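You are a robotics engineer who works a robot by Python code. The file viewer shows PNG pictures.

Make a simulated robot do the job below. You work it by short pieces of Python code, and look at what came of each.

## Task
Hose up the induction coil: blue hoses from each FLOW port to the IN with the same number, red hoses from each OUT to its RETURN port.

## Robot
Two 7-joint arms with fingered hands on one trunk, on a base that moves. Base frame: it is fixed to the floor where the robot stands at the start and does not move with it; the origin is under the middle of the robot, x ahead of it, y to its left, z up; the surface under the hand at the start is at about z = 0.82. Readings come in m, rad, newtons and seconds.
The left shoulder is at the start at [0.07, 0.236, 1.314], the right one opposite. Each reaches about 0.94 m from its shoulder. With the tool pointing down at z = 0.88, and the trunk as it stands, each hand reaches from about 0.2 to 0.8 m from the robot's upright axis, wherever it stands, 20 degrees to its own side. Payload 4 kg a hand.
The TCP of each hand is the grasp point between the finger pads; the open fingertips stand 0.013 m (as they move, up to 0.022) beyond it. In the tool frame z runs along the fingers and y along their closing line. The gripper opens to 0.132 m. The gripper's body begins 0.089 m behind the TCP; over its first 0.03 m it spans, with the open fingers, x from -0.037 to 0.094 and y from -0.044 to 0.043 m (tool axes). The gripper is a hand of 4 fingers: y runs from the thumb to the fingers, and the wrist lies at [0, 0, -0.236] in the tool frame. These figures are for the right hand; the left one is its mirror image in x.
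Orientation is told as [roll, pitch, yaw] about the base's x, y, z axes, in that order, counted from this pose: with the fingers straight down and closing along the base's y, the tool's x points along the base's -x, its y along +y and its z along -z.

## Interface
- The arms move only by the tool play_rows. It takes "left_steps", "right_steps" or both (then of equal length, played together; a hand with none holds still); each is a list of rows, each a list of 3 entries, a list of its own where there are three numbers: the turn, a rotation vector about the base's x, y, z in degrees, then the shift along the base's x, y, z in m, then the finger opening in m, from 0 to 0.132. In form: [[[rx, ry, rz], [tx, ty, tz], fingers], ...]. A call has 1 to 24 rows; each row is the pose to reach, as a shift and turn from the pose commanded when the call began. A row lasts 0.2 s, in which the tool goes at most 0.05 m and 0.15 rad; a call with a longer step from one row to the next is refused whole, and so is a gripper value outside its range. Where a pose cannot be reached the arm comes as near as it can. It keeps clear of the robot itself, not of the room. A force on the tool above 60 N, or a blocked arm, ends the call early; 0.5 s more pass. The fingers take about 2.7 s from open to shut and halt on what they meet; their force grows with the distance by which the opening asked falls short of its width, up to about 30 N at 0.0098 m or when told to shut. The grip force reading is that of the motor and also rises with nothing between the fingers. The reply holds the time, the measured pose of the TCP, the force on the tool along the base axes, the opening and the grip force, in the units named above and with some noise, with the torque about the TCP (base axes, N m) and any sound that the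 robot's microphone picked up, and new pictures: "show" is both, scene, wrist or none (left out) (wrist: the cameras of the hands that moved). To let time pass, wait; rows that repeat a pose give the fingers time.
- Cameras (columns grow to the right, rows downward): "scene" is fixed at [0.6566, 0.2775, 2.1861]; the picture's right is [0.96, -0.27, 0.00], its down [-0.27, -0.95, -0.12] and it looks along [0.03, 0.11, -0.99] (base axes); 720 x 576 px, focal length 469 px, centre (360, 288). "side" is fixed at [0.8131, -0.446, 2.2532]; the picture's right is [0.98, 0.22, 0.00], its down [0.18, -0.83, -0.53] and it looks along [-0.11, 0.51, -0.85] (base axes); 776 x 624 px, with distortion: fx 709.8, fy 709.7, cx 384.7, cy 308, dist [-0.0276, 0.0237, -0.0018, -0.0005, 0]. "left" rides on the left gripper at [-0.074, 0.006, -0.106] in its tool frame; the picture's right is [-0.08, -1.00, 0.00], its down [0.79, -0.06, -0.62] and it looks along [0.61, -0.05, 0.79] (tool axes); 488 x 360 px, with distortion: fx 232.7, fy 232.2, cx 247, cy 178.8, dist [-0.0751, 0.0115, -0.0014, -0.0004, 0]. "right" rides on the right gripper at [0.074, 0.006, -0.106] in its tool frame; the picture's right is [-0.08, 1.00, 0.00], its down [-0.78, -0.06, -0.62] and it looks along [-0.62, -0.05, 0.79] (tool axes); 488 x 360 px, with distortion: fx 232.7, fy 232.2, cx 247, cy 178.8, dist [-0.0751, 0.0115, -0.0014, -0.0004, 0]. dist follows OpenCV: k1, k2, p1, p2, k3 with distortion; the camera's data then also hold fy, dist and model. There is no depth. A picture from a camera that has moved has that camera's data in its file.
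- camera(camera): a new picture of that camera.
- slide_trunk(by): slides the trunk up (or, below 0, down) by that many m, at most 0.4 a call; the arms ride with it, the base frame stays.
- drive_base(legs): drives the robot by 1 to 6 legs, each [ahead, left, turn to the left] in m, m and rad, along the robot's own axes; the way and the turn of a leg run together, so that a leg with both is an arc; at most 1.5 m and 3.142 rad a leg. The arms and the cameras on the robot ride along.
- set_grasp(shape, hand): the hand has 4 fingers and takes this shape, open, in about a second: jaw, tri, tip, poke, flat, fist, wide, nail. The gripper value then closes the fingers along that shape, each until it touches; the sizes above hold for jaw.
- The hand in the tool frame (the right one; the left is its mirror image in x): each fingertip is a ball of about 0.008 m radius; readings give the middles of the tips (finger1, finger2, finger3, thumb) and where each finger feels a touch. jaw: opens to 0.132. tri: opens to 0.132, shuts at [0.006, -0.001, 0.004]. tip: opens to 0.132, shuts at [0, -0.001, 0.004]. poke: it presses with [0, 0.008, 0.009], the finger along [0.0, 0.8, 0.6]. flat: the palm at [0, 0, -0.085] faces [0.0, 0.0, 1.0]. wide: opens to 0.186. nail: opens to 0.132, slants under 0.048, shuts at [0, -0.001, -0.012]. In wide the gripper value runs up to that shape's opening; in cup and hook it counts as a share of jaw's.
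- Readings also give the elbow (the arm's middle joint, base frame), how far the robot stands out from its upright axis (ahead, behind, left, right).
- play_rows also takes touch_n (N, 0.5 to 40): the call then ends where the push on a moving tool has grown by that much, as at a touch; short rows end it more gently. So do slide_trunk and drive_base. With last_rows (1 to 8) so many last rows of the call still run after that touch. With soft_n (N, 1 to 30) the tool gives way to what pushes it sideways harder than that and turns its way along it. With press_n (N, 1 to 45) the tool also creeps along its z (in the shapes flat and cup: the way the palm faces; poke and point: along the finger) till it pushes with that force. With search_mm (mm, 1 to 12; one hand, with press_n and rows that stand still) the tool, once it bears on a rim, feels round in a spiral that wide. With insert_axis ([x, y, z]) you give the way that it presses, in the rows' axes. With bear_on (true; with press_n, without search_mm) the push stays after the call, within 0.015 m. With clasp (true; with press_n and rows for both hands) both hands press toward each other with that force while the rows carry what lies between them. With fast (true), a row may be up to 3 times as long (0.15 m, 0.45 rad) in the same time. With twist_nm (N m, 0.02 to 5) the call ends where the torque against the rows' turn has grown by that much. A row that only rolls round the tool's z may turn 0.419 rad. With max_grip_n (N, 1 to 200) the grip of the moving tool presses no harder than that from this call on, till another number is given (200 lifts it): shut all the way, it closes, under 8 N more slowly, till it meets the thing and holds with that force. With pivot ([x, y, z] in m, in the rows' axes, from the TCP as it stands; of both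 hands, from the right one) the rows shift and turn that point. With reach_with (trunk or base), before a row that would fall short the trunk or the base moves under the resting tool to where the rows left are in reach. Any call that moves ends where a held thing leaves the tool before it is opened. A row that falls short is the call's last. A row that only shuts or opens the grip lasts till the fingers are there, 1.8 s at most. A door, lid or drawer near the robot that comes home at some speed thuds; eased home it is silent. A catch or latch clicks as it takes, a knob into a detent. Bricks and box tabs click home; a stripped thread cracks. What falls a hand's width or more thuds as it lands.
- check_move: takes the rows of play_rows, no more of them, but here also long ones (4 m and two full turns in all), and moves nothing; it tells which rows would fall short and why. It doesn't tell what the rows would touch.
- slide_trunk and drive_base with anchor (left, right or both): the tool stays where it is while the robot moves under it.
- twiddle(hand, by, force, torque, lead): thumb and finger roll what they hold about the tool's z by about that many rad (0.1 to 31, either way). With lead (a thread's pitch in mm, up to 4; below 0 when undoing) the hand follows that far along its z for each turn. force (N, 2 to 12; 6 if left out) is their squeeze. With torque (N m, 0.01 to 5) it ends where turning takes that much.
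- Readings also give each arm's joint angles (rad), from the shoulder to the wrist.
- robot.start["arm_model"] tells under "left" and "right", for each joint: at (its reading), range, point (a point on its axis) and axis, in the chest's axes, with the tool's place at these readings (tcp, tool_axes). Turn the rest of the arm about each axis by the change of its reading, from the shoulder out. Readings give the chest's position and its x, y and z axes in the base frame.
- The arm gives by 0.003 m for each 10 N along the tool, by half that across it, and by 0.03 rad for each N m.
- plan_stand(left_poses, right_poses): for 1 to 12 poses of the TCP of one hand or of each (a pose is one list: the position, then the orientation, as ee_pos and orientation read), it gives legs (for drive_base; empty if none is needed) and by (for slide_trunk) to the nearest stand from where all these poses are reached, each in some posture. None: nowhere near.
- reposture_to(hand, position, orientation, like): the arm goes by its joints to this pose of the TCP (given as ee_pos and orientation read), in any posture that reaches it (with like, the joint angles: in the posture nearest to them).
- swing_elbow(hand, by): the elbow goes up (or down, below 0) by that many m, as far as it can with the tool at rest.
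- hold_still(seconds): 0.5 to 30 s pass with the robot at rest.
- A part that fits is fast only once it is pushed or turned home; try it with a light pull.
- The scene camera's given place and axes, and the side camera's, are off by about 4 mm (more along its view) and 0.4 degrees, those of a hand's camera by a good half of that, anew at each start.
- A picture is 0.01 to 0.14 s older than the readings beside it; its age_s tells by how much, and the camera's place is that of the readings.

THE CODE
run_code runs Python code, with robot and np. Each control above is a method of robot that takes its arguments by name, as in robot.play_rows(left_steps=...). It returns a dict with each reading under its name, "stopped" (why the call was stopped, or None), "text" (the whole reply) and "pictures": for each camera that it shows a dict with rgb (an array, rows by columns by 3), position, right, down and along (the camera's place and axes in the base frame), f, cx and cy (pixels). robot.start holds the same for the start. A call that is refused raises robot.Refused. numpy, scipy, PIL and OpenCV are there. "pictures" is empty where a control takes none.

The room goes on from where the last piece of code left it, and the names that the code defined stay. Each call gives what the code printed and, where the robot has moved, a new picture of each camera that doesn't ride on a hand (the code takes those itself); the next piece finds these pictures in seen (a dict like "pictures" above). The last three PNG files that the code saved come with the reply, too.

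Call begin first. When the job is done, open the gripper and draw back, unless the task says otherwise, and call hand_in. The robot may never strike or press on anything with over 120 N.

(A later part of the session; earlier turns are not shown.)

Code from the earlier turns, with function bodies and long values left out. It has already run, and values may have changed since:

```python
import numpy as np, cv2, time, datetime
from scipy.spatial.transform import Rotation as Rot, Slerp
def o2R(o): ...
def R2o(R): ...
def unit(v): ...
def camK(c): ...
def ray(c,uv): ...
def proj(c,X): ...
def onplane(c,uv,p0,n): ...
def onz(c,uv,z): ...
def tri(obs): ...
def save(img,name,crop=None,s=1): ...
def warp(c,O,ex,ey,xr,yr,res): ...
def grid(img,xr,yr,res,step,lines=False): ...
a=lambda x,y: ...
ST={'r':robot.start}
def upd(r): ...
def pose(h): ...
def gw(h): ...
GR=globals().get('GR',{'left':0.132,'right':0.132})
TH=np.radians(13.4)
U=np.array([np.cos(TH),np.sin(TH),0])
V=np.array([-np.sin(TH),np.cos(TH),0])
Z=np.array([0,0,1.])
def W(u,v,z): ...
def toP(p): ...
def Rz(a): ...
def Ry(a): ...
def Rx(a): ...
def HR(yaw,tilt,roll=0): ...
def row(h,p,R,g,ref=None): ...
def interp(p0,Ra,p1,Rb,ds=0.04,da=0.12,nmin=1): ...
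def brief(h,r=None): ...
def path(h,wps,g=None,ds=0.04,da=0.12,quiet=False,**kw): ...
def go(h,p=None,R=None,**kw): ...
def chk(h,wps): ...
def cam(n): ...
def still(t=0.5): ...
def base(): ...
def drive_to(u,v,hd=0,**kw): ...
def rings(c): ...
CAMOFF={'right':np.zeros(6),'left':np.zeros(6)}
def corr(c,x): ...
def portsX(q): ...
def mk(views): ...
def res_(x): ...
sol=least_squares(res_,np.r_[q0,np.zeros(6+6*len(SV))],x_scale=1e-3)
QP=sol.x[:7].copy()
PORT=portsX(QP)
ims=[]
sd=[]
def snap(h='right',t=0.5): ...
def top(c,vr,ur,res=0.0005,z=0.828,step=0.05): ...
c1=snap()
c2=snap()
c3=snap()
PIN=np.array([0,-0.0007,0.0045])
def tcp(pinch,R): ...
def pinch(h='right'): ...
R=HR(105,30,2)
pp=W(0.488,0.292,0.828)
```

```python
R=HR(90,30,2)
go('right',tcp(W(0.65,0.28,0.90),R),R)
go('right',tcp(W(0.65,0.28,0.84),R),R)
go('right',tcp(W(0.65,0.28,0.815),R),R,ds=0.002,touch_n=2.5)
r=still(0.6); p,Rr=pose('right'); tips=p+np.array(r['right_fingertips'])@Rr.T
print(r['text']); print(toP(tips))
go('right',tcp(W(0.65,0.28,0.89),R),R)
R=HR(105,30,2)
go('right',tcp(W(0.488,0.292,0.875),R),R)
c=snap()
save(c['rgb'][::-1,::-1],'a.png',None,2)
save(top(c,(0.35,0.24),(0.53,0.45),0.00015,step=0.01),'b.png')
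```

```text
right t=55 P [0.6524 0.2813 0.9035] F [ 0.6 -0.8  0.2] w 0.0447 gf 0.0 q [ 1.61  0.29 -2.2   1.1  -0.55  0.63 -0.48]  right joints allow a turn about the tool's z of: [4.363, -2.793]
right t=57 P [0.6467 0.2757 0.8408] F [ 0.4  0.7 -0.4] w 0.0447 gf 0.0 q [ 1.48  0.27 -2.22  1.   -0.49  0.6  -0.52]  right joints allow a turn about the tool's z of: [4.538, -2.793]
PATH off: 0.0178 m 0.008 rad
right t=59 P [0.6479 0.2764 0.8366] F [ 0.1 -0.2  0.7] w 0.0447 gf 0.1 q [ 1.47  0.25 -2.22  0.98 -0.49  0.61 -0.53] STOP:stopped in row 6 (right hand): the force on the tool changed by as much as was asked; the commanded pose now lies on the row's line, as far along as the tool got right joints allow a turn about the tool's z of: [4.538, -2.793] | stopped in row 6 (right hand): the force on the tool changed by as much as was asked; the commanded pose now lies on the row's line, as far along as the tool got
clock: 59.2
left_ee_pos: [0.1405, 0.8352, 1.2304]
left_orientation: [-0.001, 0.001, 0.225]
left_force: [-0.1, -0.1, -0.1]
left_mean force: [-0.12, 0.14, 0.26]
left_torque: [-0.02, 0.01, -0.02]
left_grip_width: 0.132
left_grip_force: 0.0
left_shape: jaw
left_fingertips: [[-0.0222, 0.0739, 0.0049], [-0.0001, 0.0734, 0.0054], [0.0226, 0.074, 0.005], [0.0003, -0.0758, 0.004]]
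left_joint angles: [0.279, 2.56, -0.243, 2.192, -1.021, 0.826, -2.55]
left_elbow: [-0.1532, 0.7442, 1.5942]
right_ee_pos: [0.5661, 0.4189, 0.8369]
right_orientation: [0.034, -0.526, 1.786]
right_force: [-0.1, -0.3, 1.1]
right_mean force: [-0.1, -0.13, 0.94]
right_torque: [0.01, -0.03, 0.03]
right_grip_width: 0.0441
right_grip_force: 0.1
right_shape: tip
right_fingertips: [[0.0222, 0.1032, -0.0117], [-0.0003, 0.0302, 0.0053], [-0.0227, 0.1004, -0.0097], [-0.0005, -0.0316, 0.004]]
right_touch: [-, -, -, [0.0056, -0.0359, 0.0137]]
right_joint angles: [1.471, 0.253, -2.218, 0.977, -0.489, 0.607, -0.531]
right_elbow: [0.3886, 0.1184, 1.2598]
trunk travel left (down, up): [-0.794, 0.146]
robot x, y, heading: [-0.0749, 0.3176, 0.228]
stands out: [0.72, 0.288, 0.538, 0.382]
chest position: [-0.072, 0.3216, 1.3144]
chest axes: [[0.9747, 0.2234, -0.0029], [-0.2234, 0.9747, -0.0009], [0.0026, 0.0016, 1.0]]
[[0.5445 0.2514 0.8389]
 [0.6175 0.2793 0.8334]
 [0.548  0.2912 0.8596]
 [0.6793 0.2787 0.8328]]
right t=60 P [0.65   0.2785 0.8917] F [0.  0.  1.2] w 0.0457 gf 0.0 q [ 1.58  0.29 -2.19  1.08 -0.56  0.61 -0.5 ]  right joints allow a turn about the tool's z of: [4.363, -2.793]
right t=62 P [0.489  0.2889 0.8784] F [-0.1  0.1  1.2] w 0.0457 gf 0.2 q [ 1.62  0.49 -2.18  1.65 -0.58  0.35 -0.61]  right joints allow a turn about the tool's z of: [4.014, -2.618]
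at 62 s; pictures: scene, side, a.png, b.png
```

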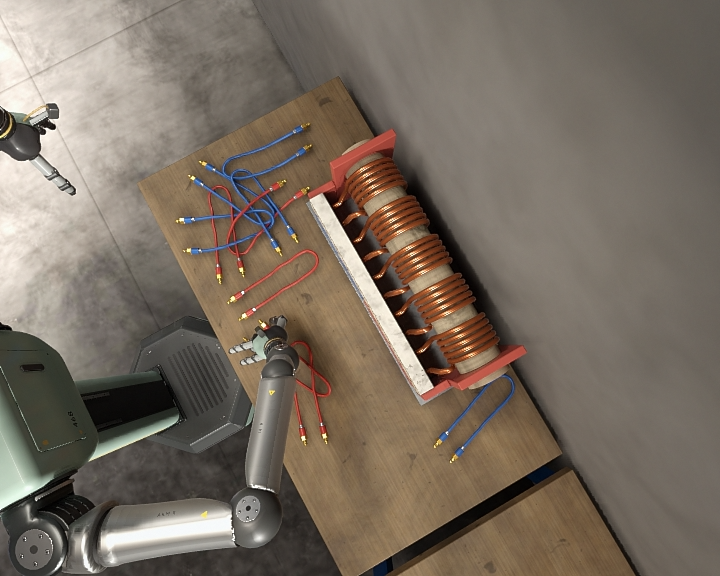

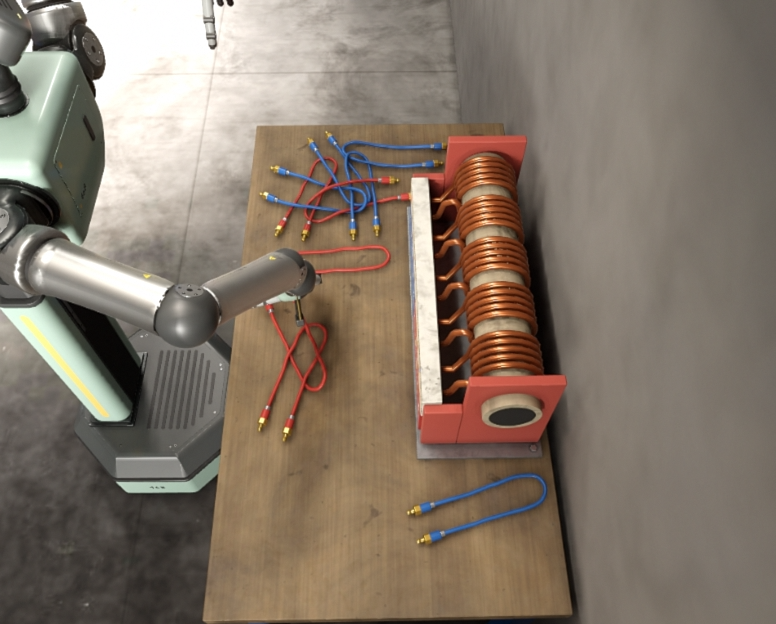

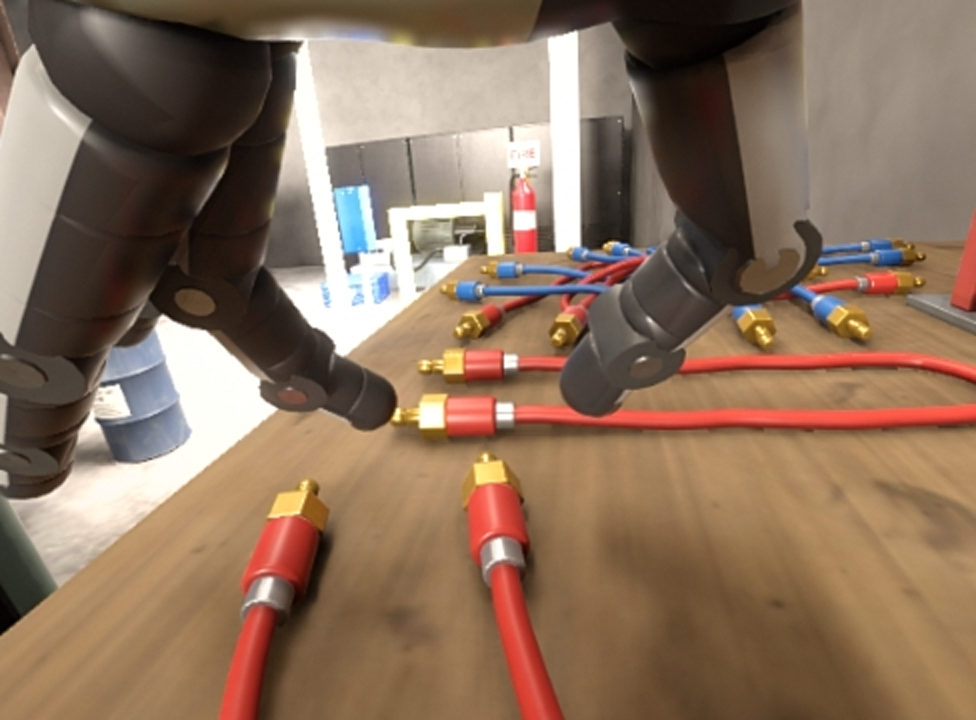

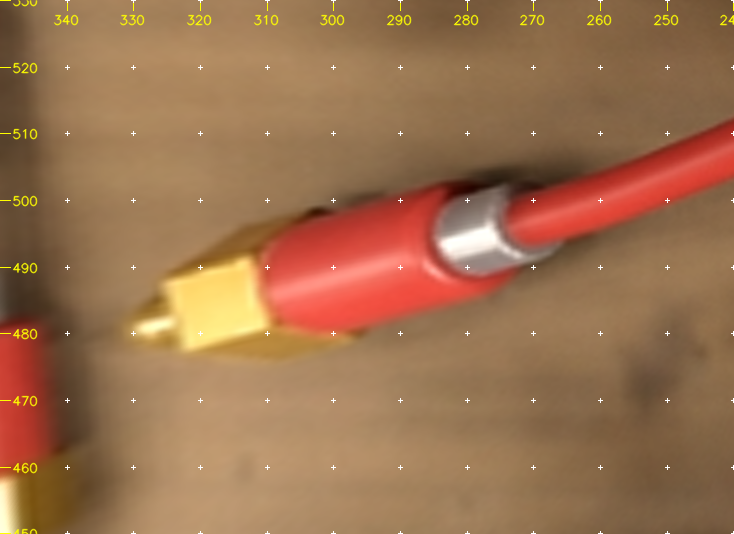

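```python
lib = r'''
from scipy.optimize import minimize
CMD=globals().get('CMD',{})
def sync(h='right',t=0.5):
    still(t); CMD[h]=pose(h)
def path(h,wps,g=None,ds=0.04,da=0.12,quiet=False,tol=0.012,**kw):
    if g is not None: GR[h]=g
    if CMD.get(h) is None: sync(h)
    p0,Ra=CMD[h]; L=[]
    for p1,Rb in wps:
        p1=p0 if p1 is None else np.asarray(p1,float); Rb=Ra if Rb is None else Rb
        L+=interp(p0,Ra,p1,Rb,ds,da); p0,Ra=p1,Rb
    nch=int(np.ceil(len(L)/24)); per=int(np.ceil(len(L)/nch))
    for i in range(0,len(L),per):
        ch=L[i:i+per]
        r=upd(robot.play_rows(**{h+'_steps':[row(h,p,R,GR[h],CMD[h]) for p,R in ch]},**kw))
        CMD[h]=ch[-1]
        p,R=pose(h); e=np.linalg.norm(p-ch[-1][0]); ea=Rot.from_matrix(R@ch[-1][1].T).magnitude()
        if r['stopped'] or e>tol or ea>0.06:
            if not quiet or not r['stopped']: print('PATH off: %.4f m %.3f rad'%(e,ea)); brief(h)
            sync(h); return False
    if not quiet: brief(h)
    return True
def brief(h,r=None):
    r=r or ST['r']; p=np.array(r[h+'_ee_pos']); F=np.array(r.get(h+'_mean force',r[h+'_force']))
    ex=[l for l in r['text'].split('\n') if not any(l.startswith(s) for s in ('clock','left_','right_','trunk travel','robot x','stands out','chest','right joints allow','left joints allow','stopped in'))]
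    print(h[0],'t=%.0f'%r['clock'],'pinch',toP(pinch(h)),'F',toP(F).round(1),'w %.4f gf %.1f'%(r[h+'_grip_width'],r[h+'_grip_force']),'q',np.round(r[h+'_joint angles'],1),'STOP:%s'%r['stopped'][:110] if r['stopped'] else '',' | '.join(ex))
def fine(h,p,R,n=2,**kw):
    ok=go(h,p,R,quiet=True,**kw)
    for i in range(n):
        sync(h); e=np.linalg.norm(CMD[h][0]-p); ea=Rot.from_matrix(R@CMD[h][1].T).magnitude()
        if e<0.0007 and ea<0.006 or not ok: break
        ok=go(h,p,R,quiet=True)
    return ok
def drive_to(u,v,hd=0,**kw):
    x,y,h=base(); T=W(u,v,0); H=TH+np.radians(hd)
    legs=[]
    if abs(H-h)>0.02: legs.append([0,0,H-h]); h=H
    d=Rz(-np.degrees(h))@(T-np.array([x,y,0]))
    legs.append([float(d[0]),float(d[1]),0])
    r=upd(robot.drive_base(legs=legs,**kw)); x,y,h=base()
    print('base',toP(np.array([x,y,0]))[:2],np.degrees(h-TH).round(1),r['stopped'])
    CMD.clear(); return r
# plug model: origin on nut face, d = direction of nipple
GEO=dict(ln=0.016,rn=0.0035,lh=0.012,rh=0.0098,ls=0.022,rs=0.0085,lf=0.008,rf=0.0053,ro=0.0036)
def parts(F,d,G=None):
    G=G or GEO
    a=unit(np.cross(d,Z)); b=np.cross(d,a); t=np.linspace(0,2*np.pi,24,endpoint=False)
    C=np.cos(t)[:,None]*a+np.sin(t)[:,None]*b
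    def cyl(s0,s1,r,r0=None): return np.r_[F+d*s0+C*(r0 or r),F+d*s1+C*r]
    s1=-G['lh'];s2=s1-G['ls'];s3=s2-G['lf']
    return [(1,np.r_[cyl(G['ln']-0.0015,0,G['rn']),F+d*G['ln']+C*0.002]),(1,cyl(0,s1,G['rh'])),(2,cyl(s1,s2,G['rs'])),(3,cyl(s2,s3,G['rf'])),(2,cyl(s3,s3-0.006,G['ro']))]
def probs(img,col):
    f=img.astype(np.float32)+4; r,g,b=f[...,0],f[...,1],f[...,2]
    sg=lambda x:1/(1+np.exp(-np.clip(x,-30,30)))
    pc=sg((np.log(r/g)-0.58)/0.06) if col=='r' else sg((np.log(b/r)-0.2)/0.08)
    pb=sg((np.log(g/b)-0.56)/0.06)*sg((0.55-np.log(r/g))/0.05)
    pf=sg((0.2-np.log(g/b))/0.05)*sg((0.35-np.log(r/g))/0.06)*sg((0.2-np.log(b/r))/0.06)
    return np.stack([np.zeros_like(r),pb-0.42,pc-0.5,(pf-0.45)*0.6],-1)
class View:
    def __init__(s,c,F,d,col,pad=0.02,S=None):
        s.c=c; uv=proj(c,np.concatenate([x for _,x in parts(F,d)]))
        dist=np.linalg.norm(F-c['position']); m=pad*c['f']/dist
        H,Wd=c['rgb'].shape[:2]
        s.x0,s.y0=np.maximum(uv.min(0)-m,0).astype(int); s.x1,s.y1=np.minimum(uv.max(0)+m,[Wd,H]).astype(int)
        s.S=S or int(np.clip(round(dist/c['f']/0.00018),2,12))
        s.im=cv2.resize(c['rgb'][s.y0:s.y1,s.x0:s.x1],None,fx=s.S,fy=s.S,interpolation=cv2.INTER_CUBIC)
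        s.P=probs(s.im,col); s.flat=s.P.reshape(-1,4); s.ar=np.arange(len(s.flat))
    def polys(s,F,d,G=None):
        ps=parts(F,d,G)
        if (F-d*0.02-s.c['position'])@d<0: ps=ps[::-1]
        return [(k,cv2.convexHull((((proj(s.c,X)-[s.x0,s.y0]+.5)*s.S-.5)*16).astype(np.int32))) for k,X in ps]
    def score(s,F,d,G=None):
        L=np.zeros(s.im.shape[:2],np.uint8)
        for k,h in s.polys(F,d,G): cv2.fillConvexPoly(L,h,k,cv2.LINE_8,4)
        i=np.flatnonzero(L)
        return s.flat[i,L.ravel()[i]].sum()/1e4
    def show(s,F,d,G=None,size=380):
        im=s.im.copy()
        for k,h in s.polys(F,d,G): cv2.polylines(im,[h],True,(0,255,0),1,cv2.LINE_AA,4)
        if 'tool' in s.c: im=im[::-1,::-1]
        return cv2.resize(im,None,fx=size/im.shape[0],fy=size/im.shape[0],interpolation=cv2.INTER_AREA)
def dirv(yaw,pitch=0): return Rz(np.degrees(TH)+yaw)@Ry(-pitch)@np.array([1.,0,0])
SM=0.024  # grip point behind nut face
def nm(f,x0,step,it=2):
    x=np.array(x0,float)
    for k in range(it):
        sim=np.r_[[x],x+np.diag(step)*(1 if k%2==0 else -0.6)]
        r=minimize(f,x,method='Nelder-Mead',options=dict(initial_simplex=sim,xatol=0.03,fatol=1e-4,maxfev=120*len(x))); x=r.x
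    return x,r.fun
def fit_table(cs,col,u,v,yaw,z=0.830,free=False):
    "u,v: grip point guess. returns grip point, yaw, pitch, image"
    d=dirv(yaw); vs=[View(c,W(u,v,z)+d*SM,d,col) for c in cs]
    def un(x):
        zz,pt=(z+x[3]/1000,x[4]) if free else (z,0)
        d=dirv(yaw+x[2],pt); return W(u+x[0]/1000,v+x[1]/1000,zz)+d*SM,d
    f=lambda x:-sum(w.score(*un(x)) for w in vs)+((x[3]/5)**2+(x[4]/10)**2 if free else 0)*0.005
    n=5 if free else 3
    st=min(([a,b,0]+[0]*(n-3) for a in (-12,-6,0,6,12) for b in (-12,-6,0,6,12)),key=f)
    x,fv=nm(f,st,[3,3,8,2,5][:n])
    F,d=un(x)
    return F-d*SM,yaw+x[2],(x[4] if free else 0),np.hstack([w.show(F,d) for w in vs]),-fv
'''
open('lib2.py','w').write(lib); exec(lib)
cA=c
R=HR(75,10,2); go('right',tcp(W(0.50,0.292,0.872),R),R); cB=snap()
R=HR(135,10,2); go('right',tcp(W(0.47,0.292,0.872),R),R); cC=snap()
t=time.time()
for cs in ([cA],[cB],[cC]):
    g,y,pt,im,sc=fit_table(cs,'r',0.488,0.292,105); print(toP(g),y,sc)
g,y,pt,im,sc=fit_table([cA,cB,cC],'r',0.488,0.292,105,free=True); print(toP(g),y,pt,sc,time.time()-t)
save(im,'a.png')
```

```text
r t=64 pinch [0.4985 0.2922 0.876 ] F [0.5 0.2 0.5] w 0.0457 gf 0.1 q [ 1.7  0.3 -2.1  1.7 -0.9  0.   0.1]  
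r t=67 pinch [0.4686 0.2932 0.8757] F [ 0.5 -0.  -0.3] w 0.0457 gf 0.1 q [ 1.7  0.2 -2.2  1.7 -0.9  0.3 -0.9]  
[0.4926 0.2863 0.83  ] 105.1139495774667 0.9039162397384644
[0.4919 0.2885 0.83  ] 106.08235582883414 1.2421746253967285
[0.4902 0.2865 0.83  ] 104.91456987122396 1.0473700761795044
[0.4918 0.2863 0.8313] 105.77169758947852 1.3100009364085237 2.7925564935478615 3.2763671875
at 68 s; pictures: scene, side, a.png
```

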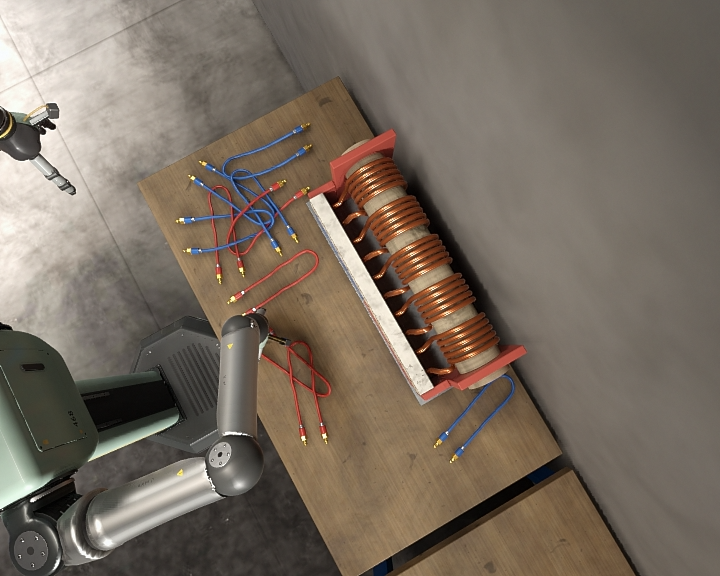

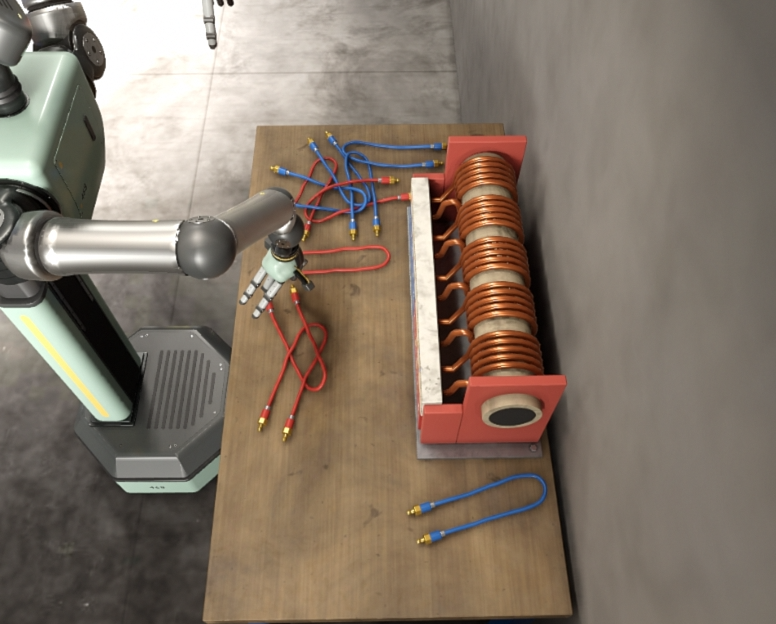

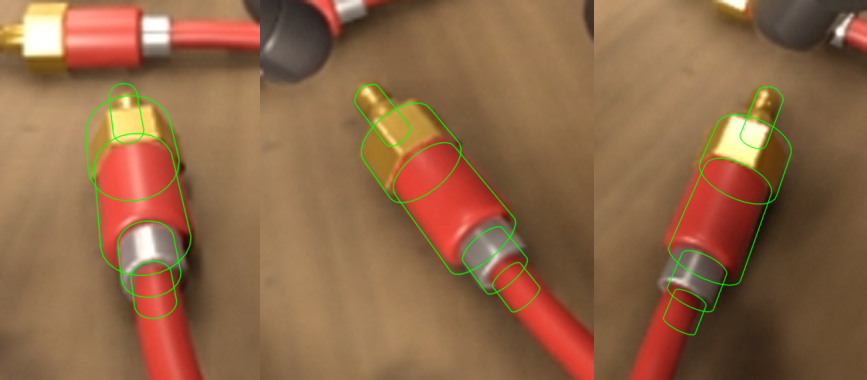

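```python
d=dirv(105.5); F0=g+d*SM
vs=[View(c_,F0,d,'r') for c_ in (cA,cB,cC)]
keys=['ln','rn','lh','rh','ls','rs','lf','rf']
offs=[np.zeros(3) for _ in vs]; G=dict(GEO)
for it in range(3):
    for i,w in enumerate(vs):
        offs[i],_=nm(lambda x:-w.score(F0+np.r_[x[:2],0]/1000,dirv(105.5+x[2]),G),offs[i],[1,1,2],1)
    f=lambda x:-sum(w.score(F0+np.r_[o[:2],0]/1000,dirv(105.5+o[2]),{**G,**dict(zip(keys,x/1000))}) for w,o in zip(vs,offs))
    x,fv=nm(f,[G[k]*1000 for k in keys],[0.7]*8,1); G.update(zip(keys,x/1000)); print(x,fv)
print(offs)
GEO.update(rs=0.008,rf=0.0056,rh=0.0095)
g0=W(0.4920,0.2868,0.83); y0=105.5
R=HR(y0,30,0)
go('right',tcp(g0+Z*0.035,R),R,g=0.04)
fine('right',tcp(g0+Z*0.010,R),R)
c4=snap(t=0)
g,y,pt,im,sc=fit_table([c4],'r',0.492,0.287,105.5); print(toP(g),y,sc)
go('right',tcp(g0-Z*0.004,R),R,ds=0.0015,touch_n=2.0,quiet=True)
still(); brief('right'); print(ST['r'].get('right_touch'),ST['r']['right_fingertips'])
c5=snap(t=0)
save(np.hstack([c4['rgb'][::-1,::-1],c5['rgb'][::-1,::-1]]),'a.png',None,1.6)
```

```text
[15.5161  3.9436 12.315   9.7309 21.8377  8.8515  7.9952  5.6796] -3.277667999267578
[15.5191  3.9437 12.3156  9.7303 21.8377  8.851   7.9946  5.6798] -3.282468795776367
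[15.5684  3.9453 12.3137  9.7313 21.8392  8.8491  7.9971  5.6816] -3.284071683883667
[array([ 1.5602, -0.9538, -0.4514]), array([-0.5279,  1.4713,  0.4336]), array([-0.895 , -0.4103, -0.3356])]
r t=69 pinch [0.4898 0.2889 0.8705] F [ 0.4  0.1 -0.4] w 0.0405 gf 0.1 q [ 1.6  0.5 -2.1  1.7 -0.7  0.3 -0.7]  
[0.4891 0.2883 0.83  ] 105.89918796180457 0.7425208687782288
r t=76 pinch [0.4928 0.288  0.831 ] F [0.1 0.1 0. ] w 0.0408 gf 0.1 q [ 1.5  0.5 -2.1  1.6 -0.6  0.3 -0.7]  
None [[0.0228, 0.1013, -0.0106], [0.0001, 0.0285, 0.0051], [-0.0233, 0.1013, -0.0118], [0.0001, -0.0297, 0.003]]
at 76 s; pictures: scene, side, a.png
```

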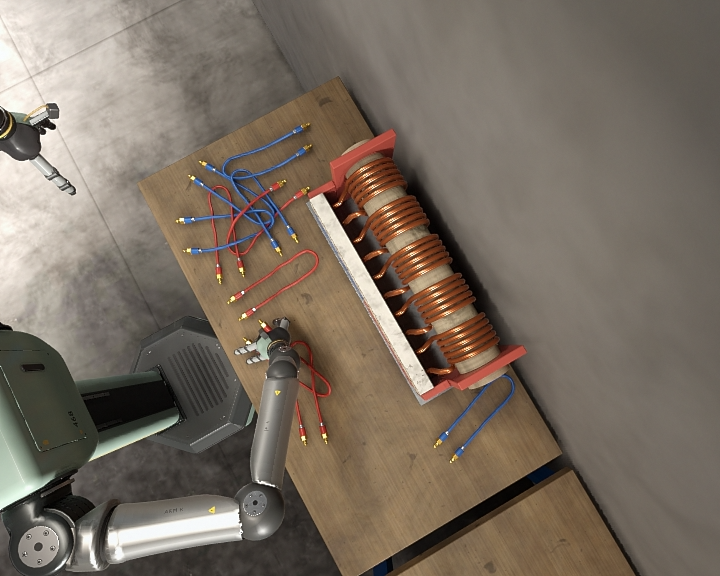

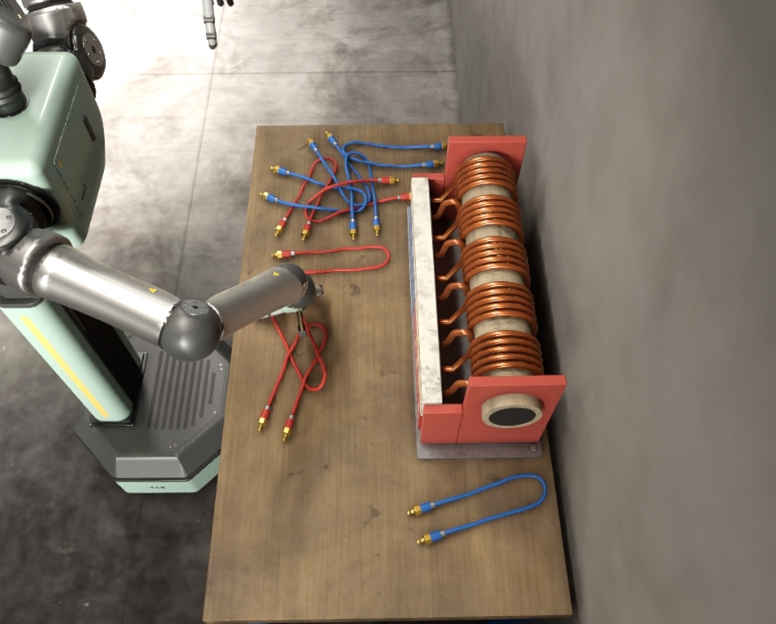

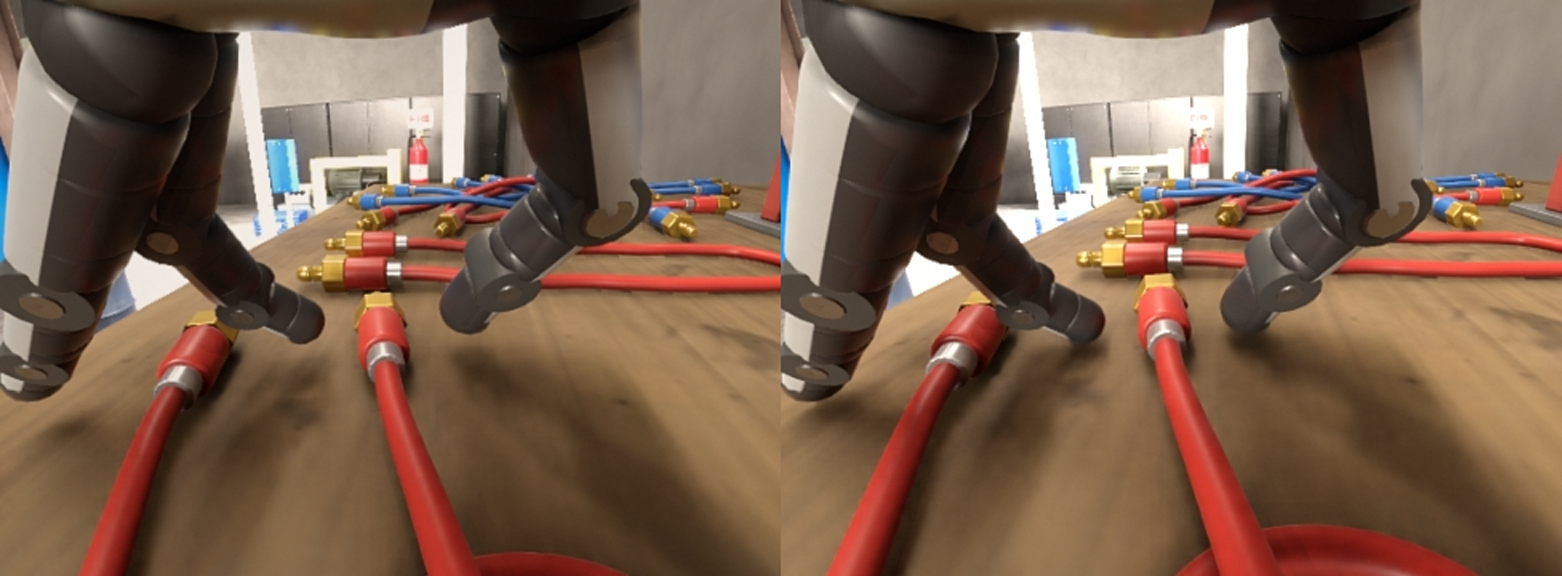

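```python
GEO.update(rs=0.0086,rf=0.0056,rh=0.0096,rn=0.0038,ln=0.0157)
im0=im
go('right',g=0.0); still(); brief('right'); print(ST['r'].get('right_touch'),ST['r']['right_fingertips'])
c6=snap(t=0)
p,R=CMD['right']
go('right',p+Z*0.04,ds=0.008); c7=snap(); brief('right'); print(ST['r'].get('right_touch'),ST['r']['right_fingertips'])
save(np.hstack([c6['rgb'][::-1,::-1],c7['rgb'][::-1,::-1]]),'a.png',None,1.6)
g,y,pt,im,sc=fit_table([c5],'r',0.492,0.287,105.5); print(toP(g),y,sc)
w=View(c4,g+dirv(y)*SM,dirv(y),'r'); pm=(np.clip(w.P[::-1,::-1,[2,1,3]]+.5,0,1)*255).astype(np.uint8)
save(np.hstack([im0,im,cv2.resize(pm,(im0.shape[1],380))]),'b.png')
```

```text
r t=78 pinch [0.493  0.2888 0.833 ] F [0.1 0.1 2.1] w 0.0159 gf 30.0 q [ 1.5  0.5 -2.1  1.6 -0.6  0.3 -0.7]  
r t=78 pinch [0.4931 0.2888 0.8331] F [0.3 0.8 7.6] w 0.0154 gf 29.6 q [ 1.5  0.5 -2.1  1.6 -0.6  0.3 -0.7]  
[[0.0259, 0.0863, 0.0064], [0.0001, 0.0073, 0.0069], None, [0.0005, -0.0094, 0.0043]] [[0.0228, 0.0856, 0.0001], [0.0001, 0.0101, 0.0028], [-0.0233, 0.0806, 0.0024], [0.0001, -0.0139, 0.0012]]
PATH off: 0.0120 m 0.003 rad
r t=80 pinch [0.4942 0.2871 0.8591] F [ 0.7  0.  -0.2] w 0.0013 gf 0.1 q [ 1.5  0.5 -2.1  1.6 -0.6  0.3 -0.7] STOP:stopped in row 6 (right hand): the held thing left the tool; the commanded pose is now the measured one 
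r t=81 pinch [0.494  0.2869 0.8591] F [-0.1  0.3  0. ] w 0.0003 gf 29.7 q [ 1.5  0.5 -2.1  1.6 -0.6  0.3 -0.7]  
None [[0.023, 0.0926, -0.004], [-0.0002, 0.004, 0.0051], [-0.0224, 0.093, -0.0043], [-0.0004, -0.0064, 0.0025]]
[0.4898 0.2901 0.83  ] 105.64268284055349 0.7327913045883179
at 81 s; pictures: scene, side, a.png, b.png
```

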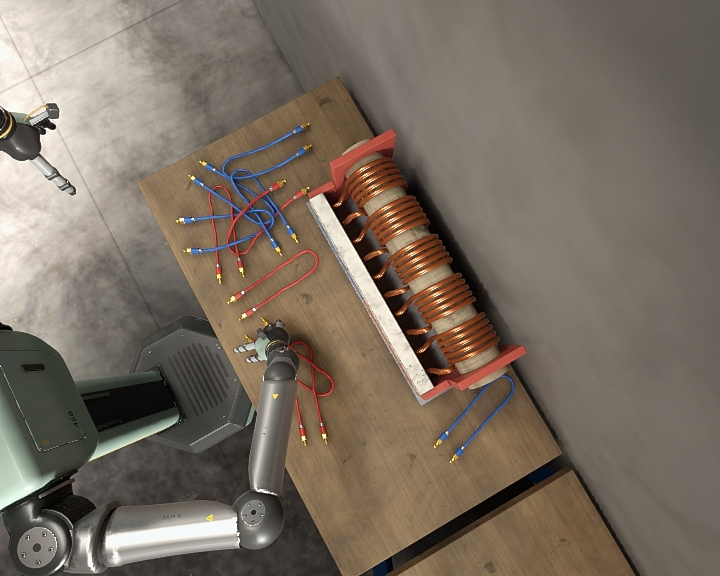

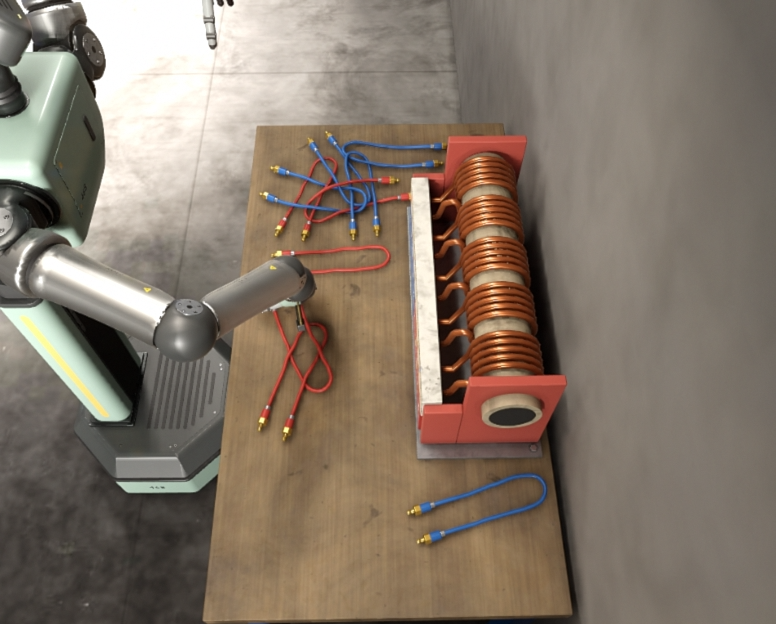

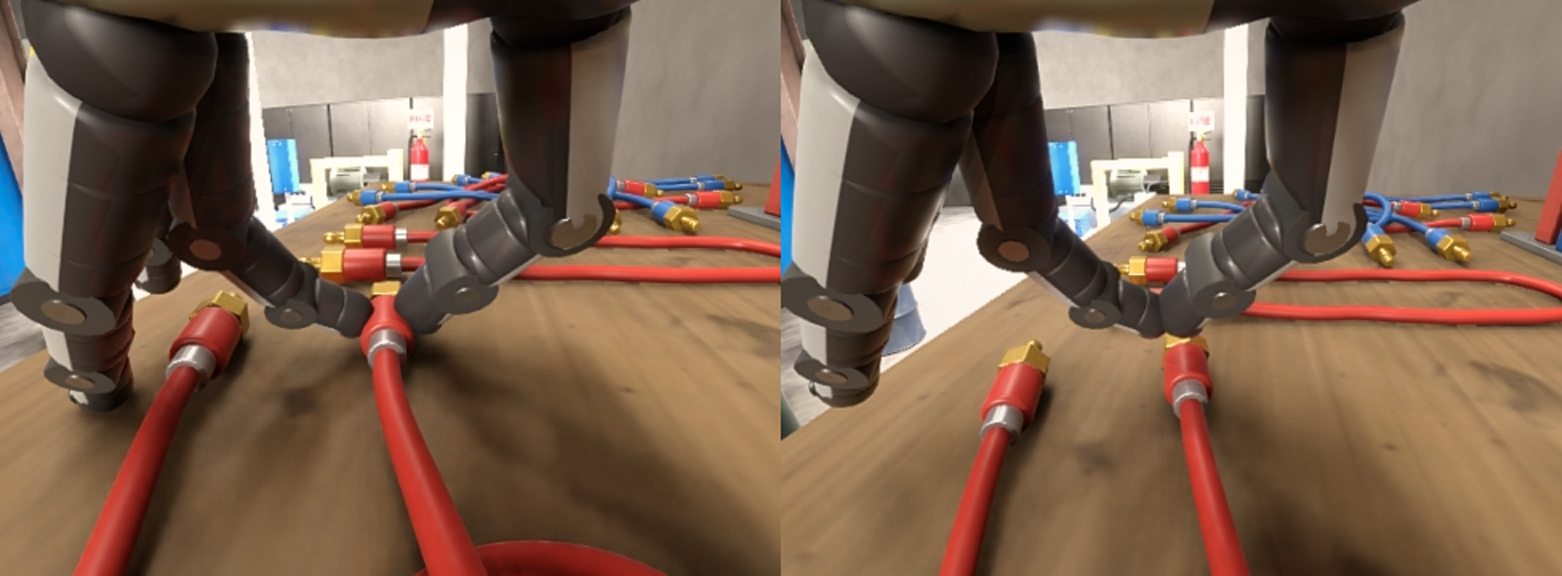

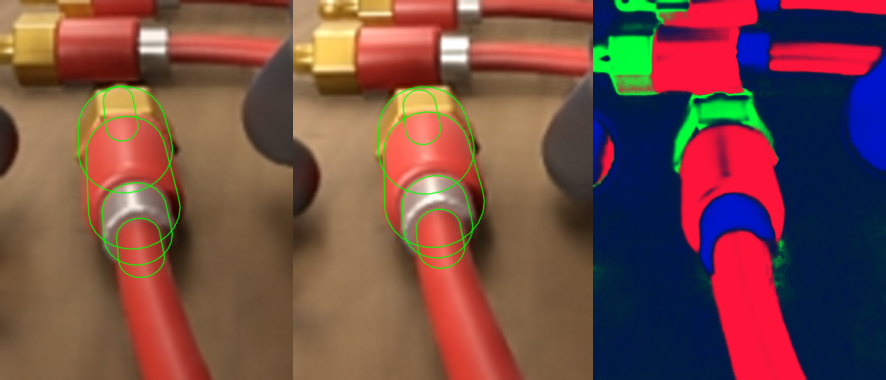

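```python
def tipsW(h='right'):
    p,R=pose(h); return p+np.array(ST['r'][h+'_fingertips'])@R.T
def drawtips(c,s=3,crop=(120,90,400,260)):
    im=cv2.resize(c['rgb'],None,fx=s,fy=s,interpolation=cv2.INTER_CUBIC)
    for X in tipsW():
        uv=proj(c,X); rr=0.008*c['f']/np.linalg.norm(X-c['position'])
        cv2.circle(im,tuple(((uv+.5)*s-.5).round().astype(int).tolist()),int(rr*s),(0,255,0),1,cv2.LINE_AA)
    x0,y0,x1,y1=np.array(crop)*s
    return im[y0:y1,x0:x1][::-1,::-1]
p,R=CMD['right']
go('right',p+Z*0.05,g=0.04); ims=[drawtips(snap())]
upd(robot.set_grasp(shape='nail',hand='right'))
for g_ in [0.045,0.03,0.016]:
    go('right',g=g_,quiet=True); c=snap(t=1); print(g_,ST['r']['right_fingertips'],gw('right')); ims.append(drawtips(c))
save(np.vstack([np.hstack(ims[:2]),np.hstack(ims[2:])]),'a.png')
```

```text
r t=82 pinch [0.494  0.2862 0.9083] F [0.4 0.2 1.1] w 0.0384 gf 0.0 q [ 1.6  0.6 -2.   1.7 -0.7  0.3 -0.7]  
0.045 [[0.0235, 0.1024, -0.0123], [-0.0002, 0.0295, -0.0109], [-0.023, 0.0988, -0.0091], [-0.0002, -0.0321, -0.0118]] 0.0424
0.03 [[0.0232, 0.1027, -0.0123], [-0.0006, 0.0232, -0.0109], [-0.0237, 0.1004, -0.0109], [-0.0004, -0.0249, -0.0117]] 0.0301
0.016 [[0.0233, 0.1026, -0.0121], [0.0, 0.0162, -0.0103], [-0.023, 0.0994, -0.009], [0.0005, -0.0177, -0.0125]] 0.0159
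at 92 s; pictures: scene, side, a.png
```

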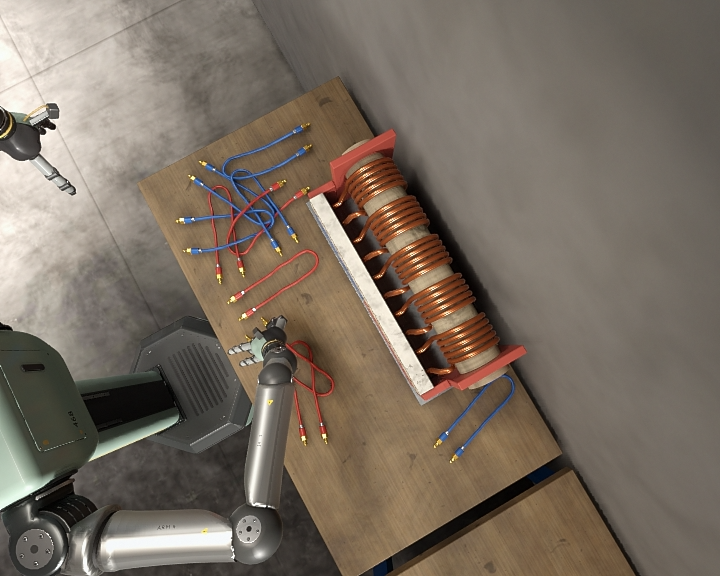

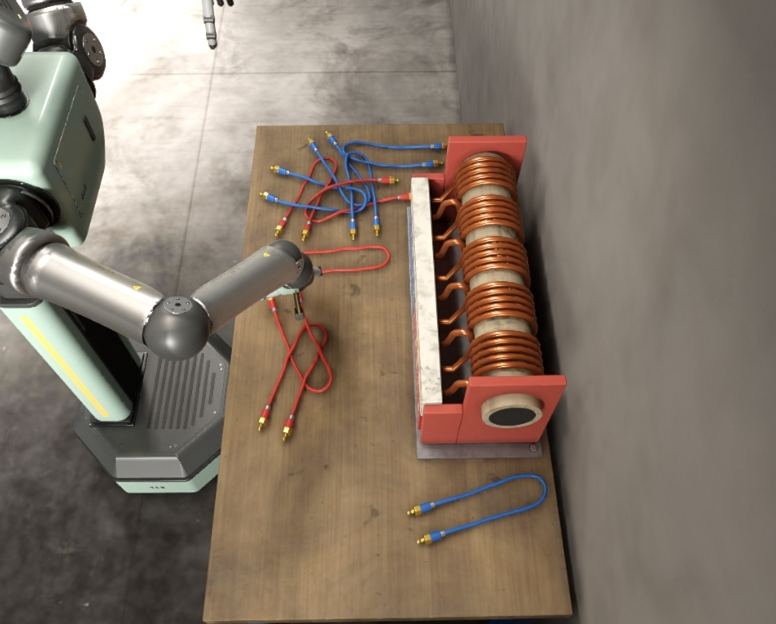

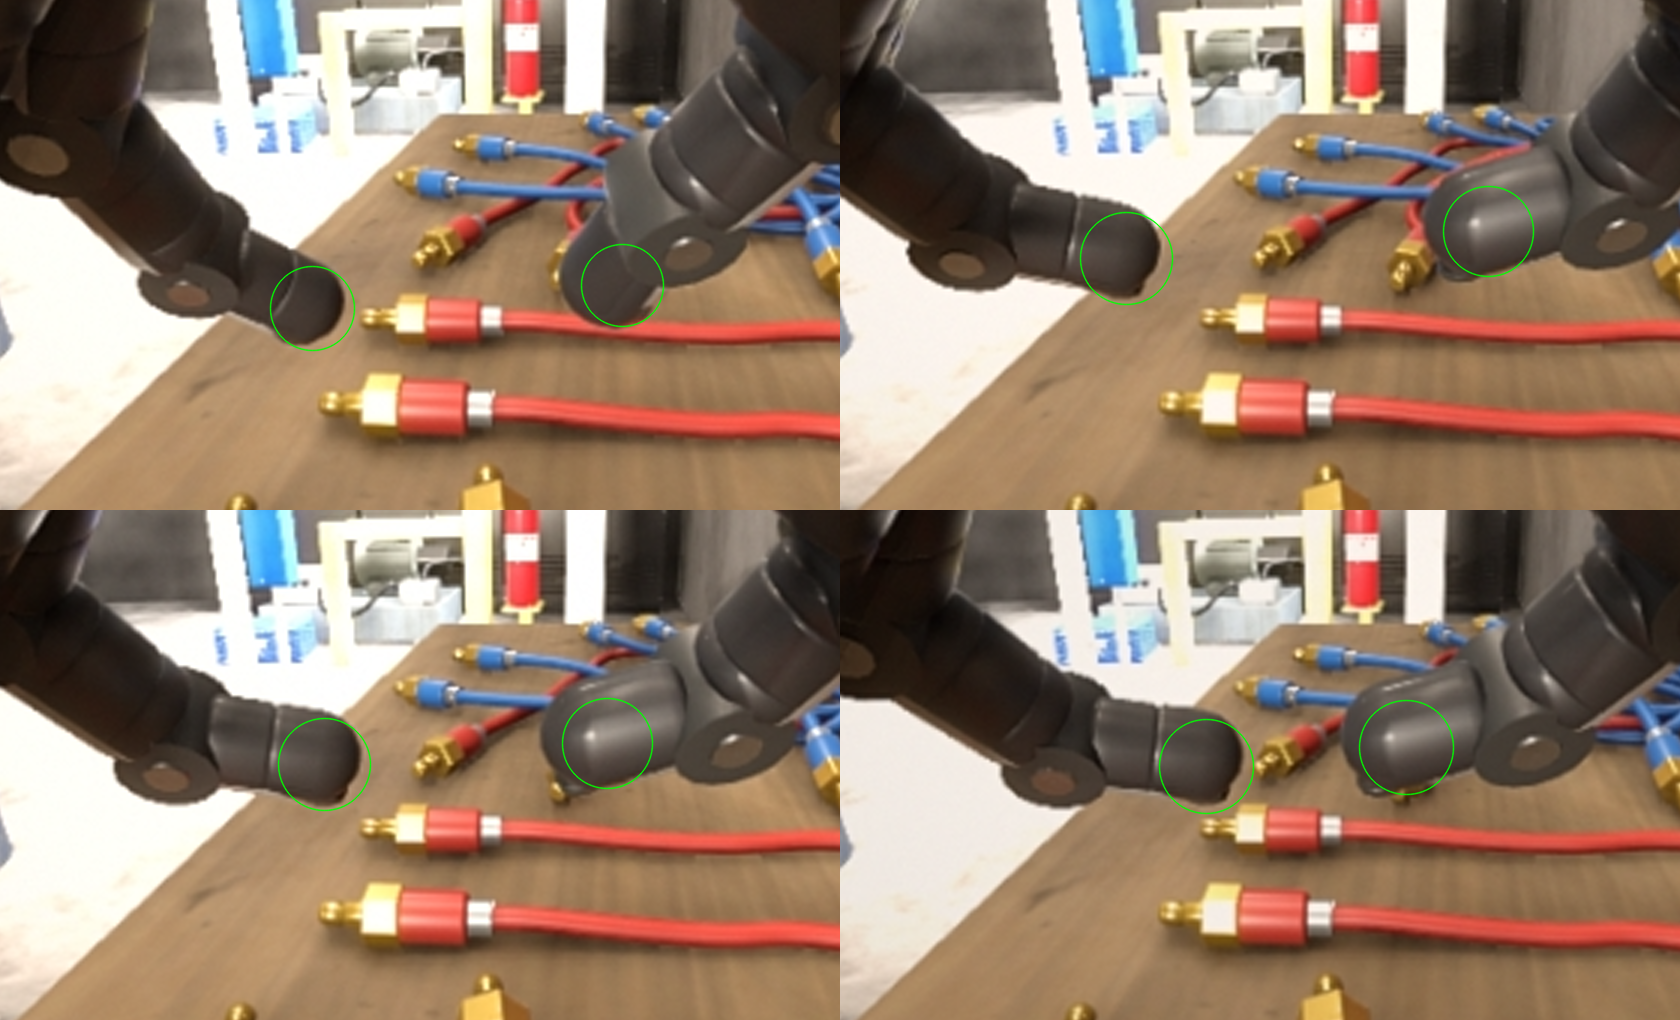

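```python
CAMOFF['right']=CAMOFF['right']+np.array([-0.002,-0.0005,0,0,0,0])
upd(robot.set_grasp(shape='tip',hand='right')); GR['right']=0.132
R=HR(105.5,15,0)
go('right',tcp(g0+Z*0.035,R),R,g=0.036)
c=snap(t=1.0)
g,y,pt,im,sc=fit_table([c],'r',0.492,0.287,105.5); print(toP(g),y,sc)
c=snap(t=1.0)
g,y,pt,im,sc=fit_table([c],'r',0.492,0.287,105.5); print(toP(g),y,sc)
R=HR(y,15,0)
fine('right',tcp(g+Z*0.010,R),R)
c=snap(t=0.5)
g,y,pt,im2,sc=fit_table([c],'r',0.492,0.287,105.5); print(toP(g),y,sc)
def touchinfo(h='right'):
    r=ST['r']; print('  tips',toP(tipsW(h))[:,2].round(4),'tool',r[h+'_fingertips'][1],r[h+'_fingertips'][3],'touch',r.get(h+'_touch'))
go('right',tcp(g-Z*0.006,R),R,ds=0.0015,touch_n=3.0,quiet=True)
brief('right'); touchinfo()
go('right',g=0.0,max_grip_n=6); still(); brief('right'); touchinfo()
c6=snap(t=0)
save(drawtips(c6),'a.png')
```

```text
r t=94 pinch [0.4914 0.2884 0.8626] F [ 0.1 -0.8  0. ] w 0.0833 gf 0.0 q [ 1.6  0.4 -2.1  1.7 -0.8  0.1 -0.6]  
[0.5004 0.2903 0.83  ] 102.10260870514692 0.9167953133583069
[0.5004 0.2903 0.83  ] 101.98859792362376 0.9295945167541504
[0.5005 0.2922 0.83  ] 102.26507955764929 1.0274255275726318
r t=103 pinch [0.5019 0.291  0.8311] F [-0.3  0.   0.6] w 0.0363 gf 0.0 q [ 1.5  0.3 -2.1  1.6 -0.8  0.1 -0.5]  
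  tips [0.8424 0.8299 0.8534 0.8313] tool [0.0003, 0.0258, 0.0056] [0.0001, -0.0275, 0.0042] touch [None, None, None, [0.0056, -0.0307, 0.0137]]
r t=104 pinch [0.5019 0.291  0.8312] F [ 0.3 -0.2  1.4] w 0.0156 gf 6.3 q [ 1.5  0.3 -2.1  1.6 -0.8  0.1 -0.5]  
r t=105 pinch [0.5016 0.2909 0.8309] F [-0.3 -0.   0.3] w 0.0160 gf 2.9 q [ 1.5  0.3 -2.1  1.6 -0.8  0.1 -0.5]  
  tips [0.8328 0.8307 0.8447 0.8326] tool [-0.0005, 0.0163, 0.0048] [0.0, -0.0173, 0.0027] touch [None, [-0.0008, 0.0089, 0.0057], None, [-0.0003, -0.0085, 0.003]]
at 105 s; pictures: scene, side, a.png
```

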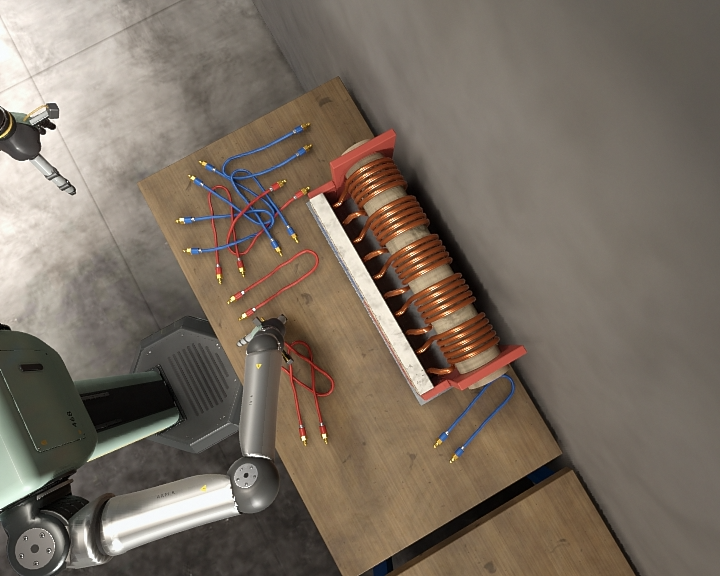

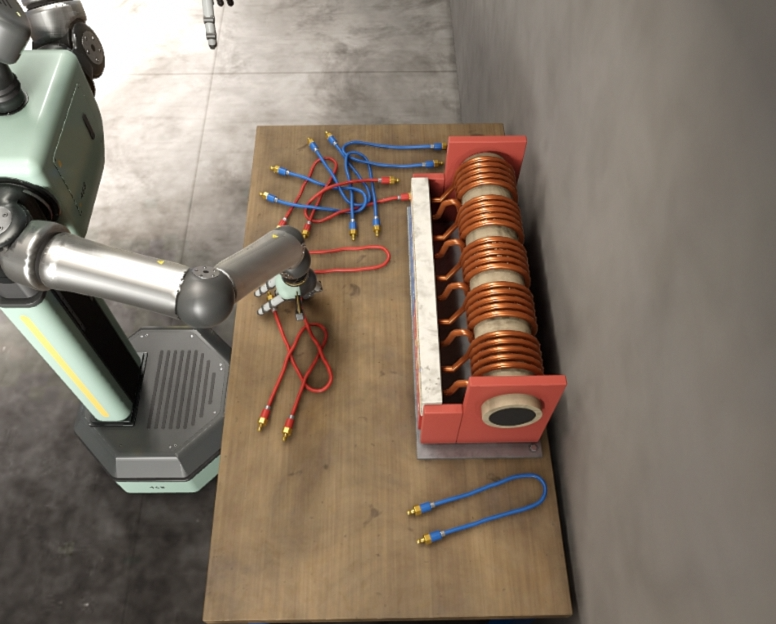

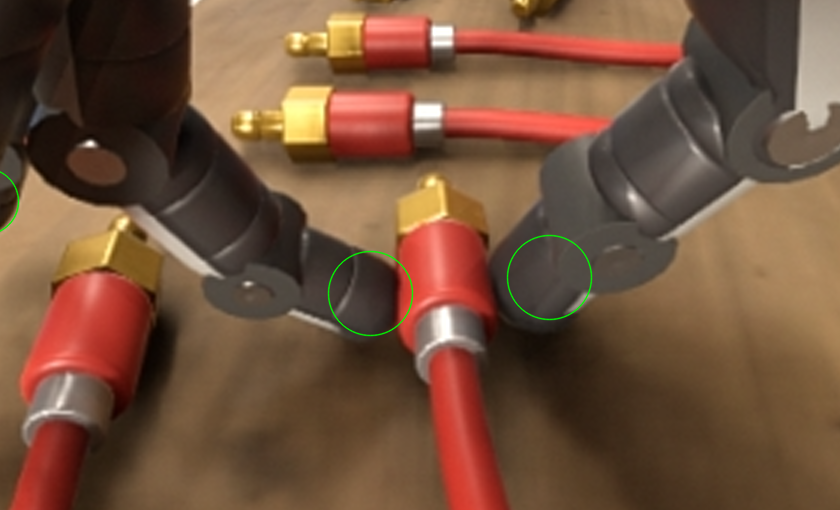

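```python
p,R=pose('right'); sync()
go('right',CMD['right'][0]+Z*0.02,ds=0.005); 
def ti(h='right'):
    r=ST['r']; print('   w %.4f gf %.1f'%(r[h+'_grip_width'],r[h+'_grip_force']),r[h+'_fingertips'],r.get(h+'_touch'))
still(1); ti()
for gn in (10,15):
    go('right',max_grip_n=gn,quiet=True); still(1); ti(); still(2); ti()
c7=snap(t=0)
save(drawtips(c7),'a.png')
```

```text
r t=106 pinch [0.5011 0.2907 0.8505] F [-0.4  0.3  0. ] w 0.0160 gf 3.2 q [ 1.6  0.4 -2.1  1.6 -0.8  0.1 -0.5]  
   w 0.0160 gf 3.4 [[0.0229, 0.0902, -0.0035], [-0.0005, 0.0163, 0.0048], [-0.0232, 0.0944, -0.0049], [0.0, -0.0173, 0.0027]] [None, [-0.0002, 0.0101, 0.0066], None, [0.0003, -0.0076, 0.002]]
   w 0.0158 gf 5.0 [[0.0237, 0.0853, -0.0009], [-0.0005, 0.0163, 0.0048], [-0.0225, 0.0916, -0.0037], [-0.0001, -0.0164, 0.0042]] [None, [-0.0001, 0.0096, 0.0065], None, [0.0002, -0.0092, 0.0014]]
   w 0.0158 gf 4.5 [[0.0237, 0.0853, -0.0009], [-0.0005, 0.0163, 0.0048], [-0.0225, 0.0916, -0.0037], [-0.0001, -0.0164, 0.0042]] [None, [-0.0006, 0.0102, 0.006], None, [-0.0003, -0.0094, 0.0026]]
   w 0.0149 gf 6.2 [[0.0231, 0.0781, 0.0039], [-0.0005, 0.0163, 0.0048], [-0.023, 0.0808, 0.0036], [-0.0001, -0.0164, 0.0042]] [None, [0.0008, 0.01, 0.006], None, [0.0, -0.0094, 0.0037]]
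   w 0.0149 gf 6.5 [[0.0231, 0.0781, 0.0039], [-0.0005, 0.0163, 0.0048], [-0.023, 0.0808, 0.0036], [-0.0001, -0.0164, 0.0042]] [None, [0.0, 0.0102, 0.0059], None, [-0.0003, -0.009, 0.0032]]
at 115 s; pictures: scene, side, a.png
```

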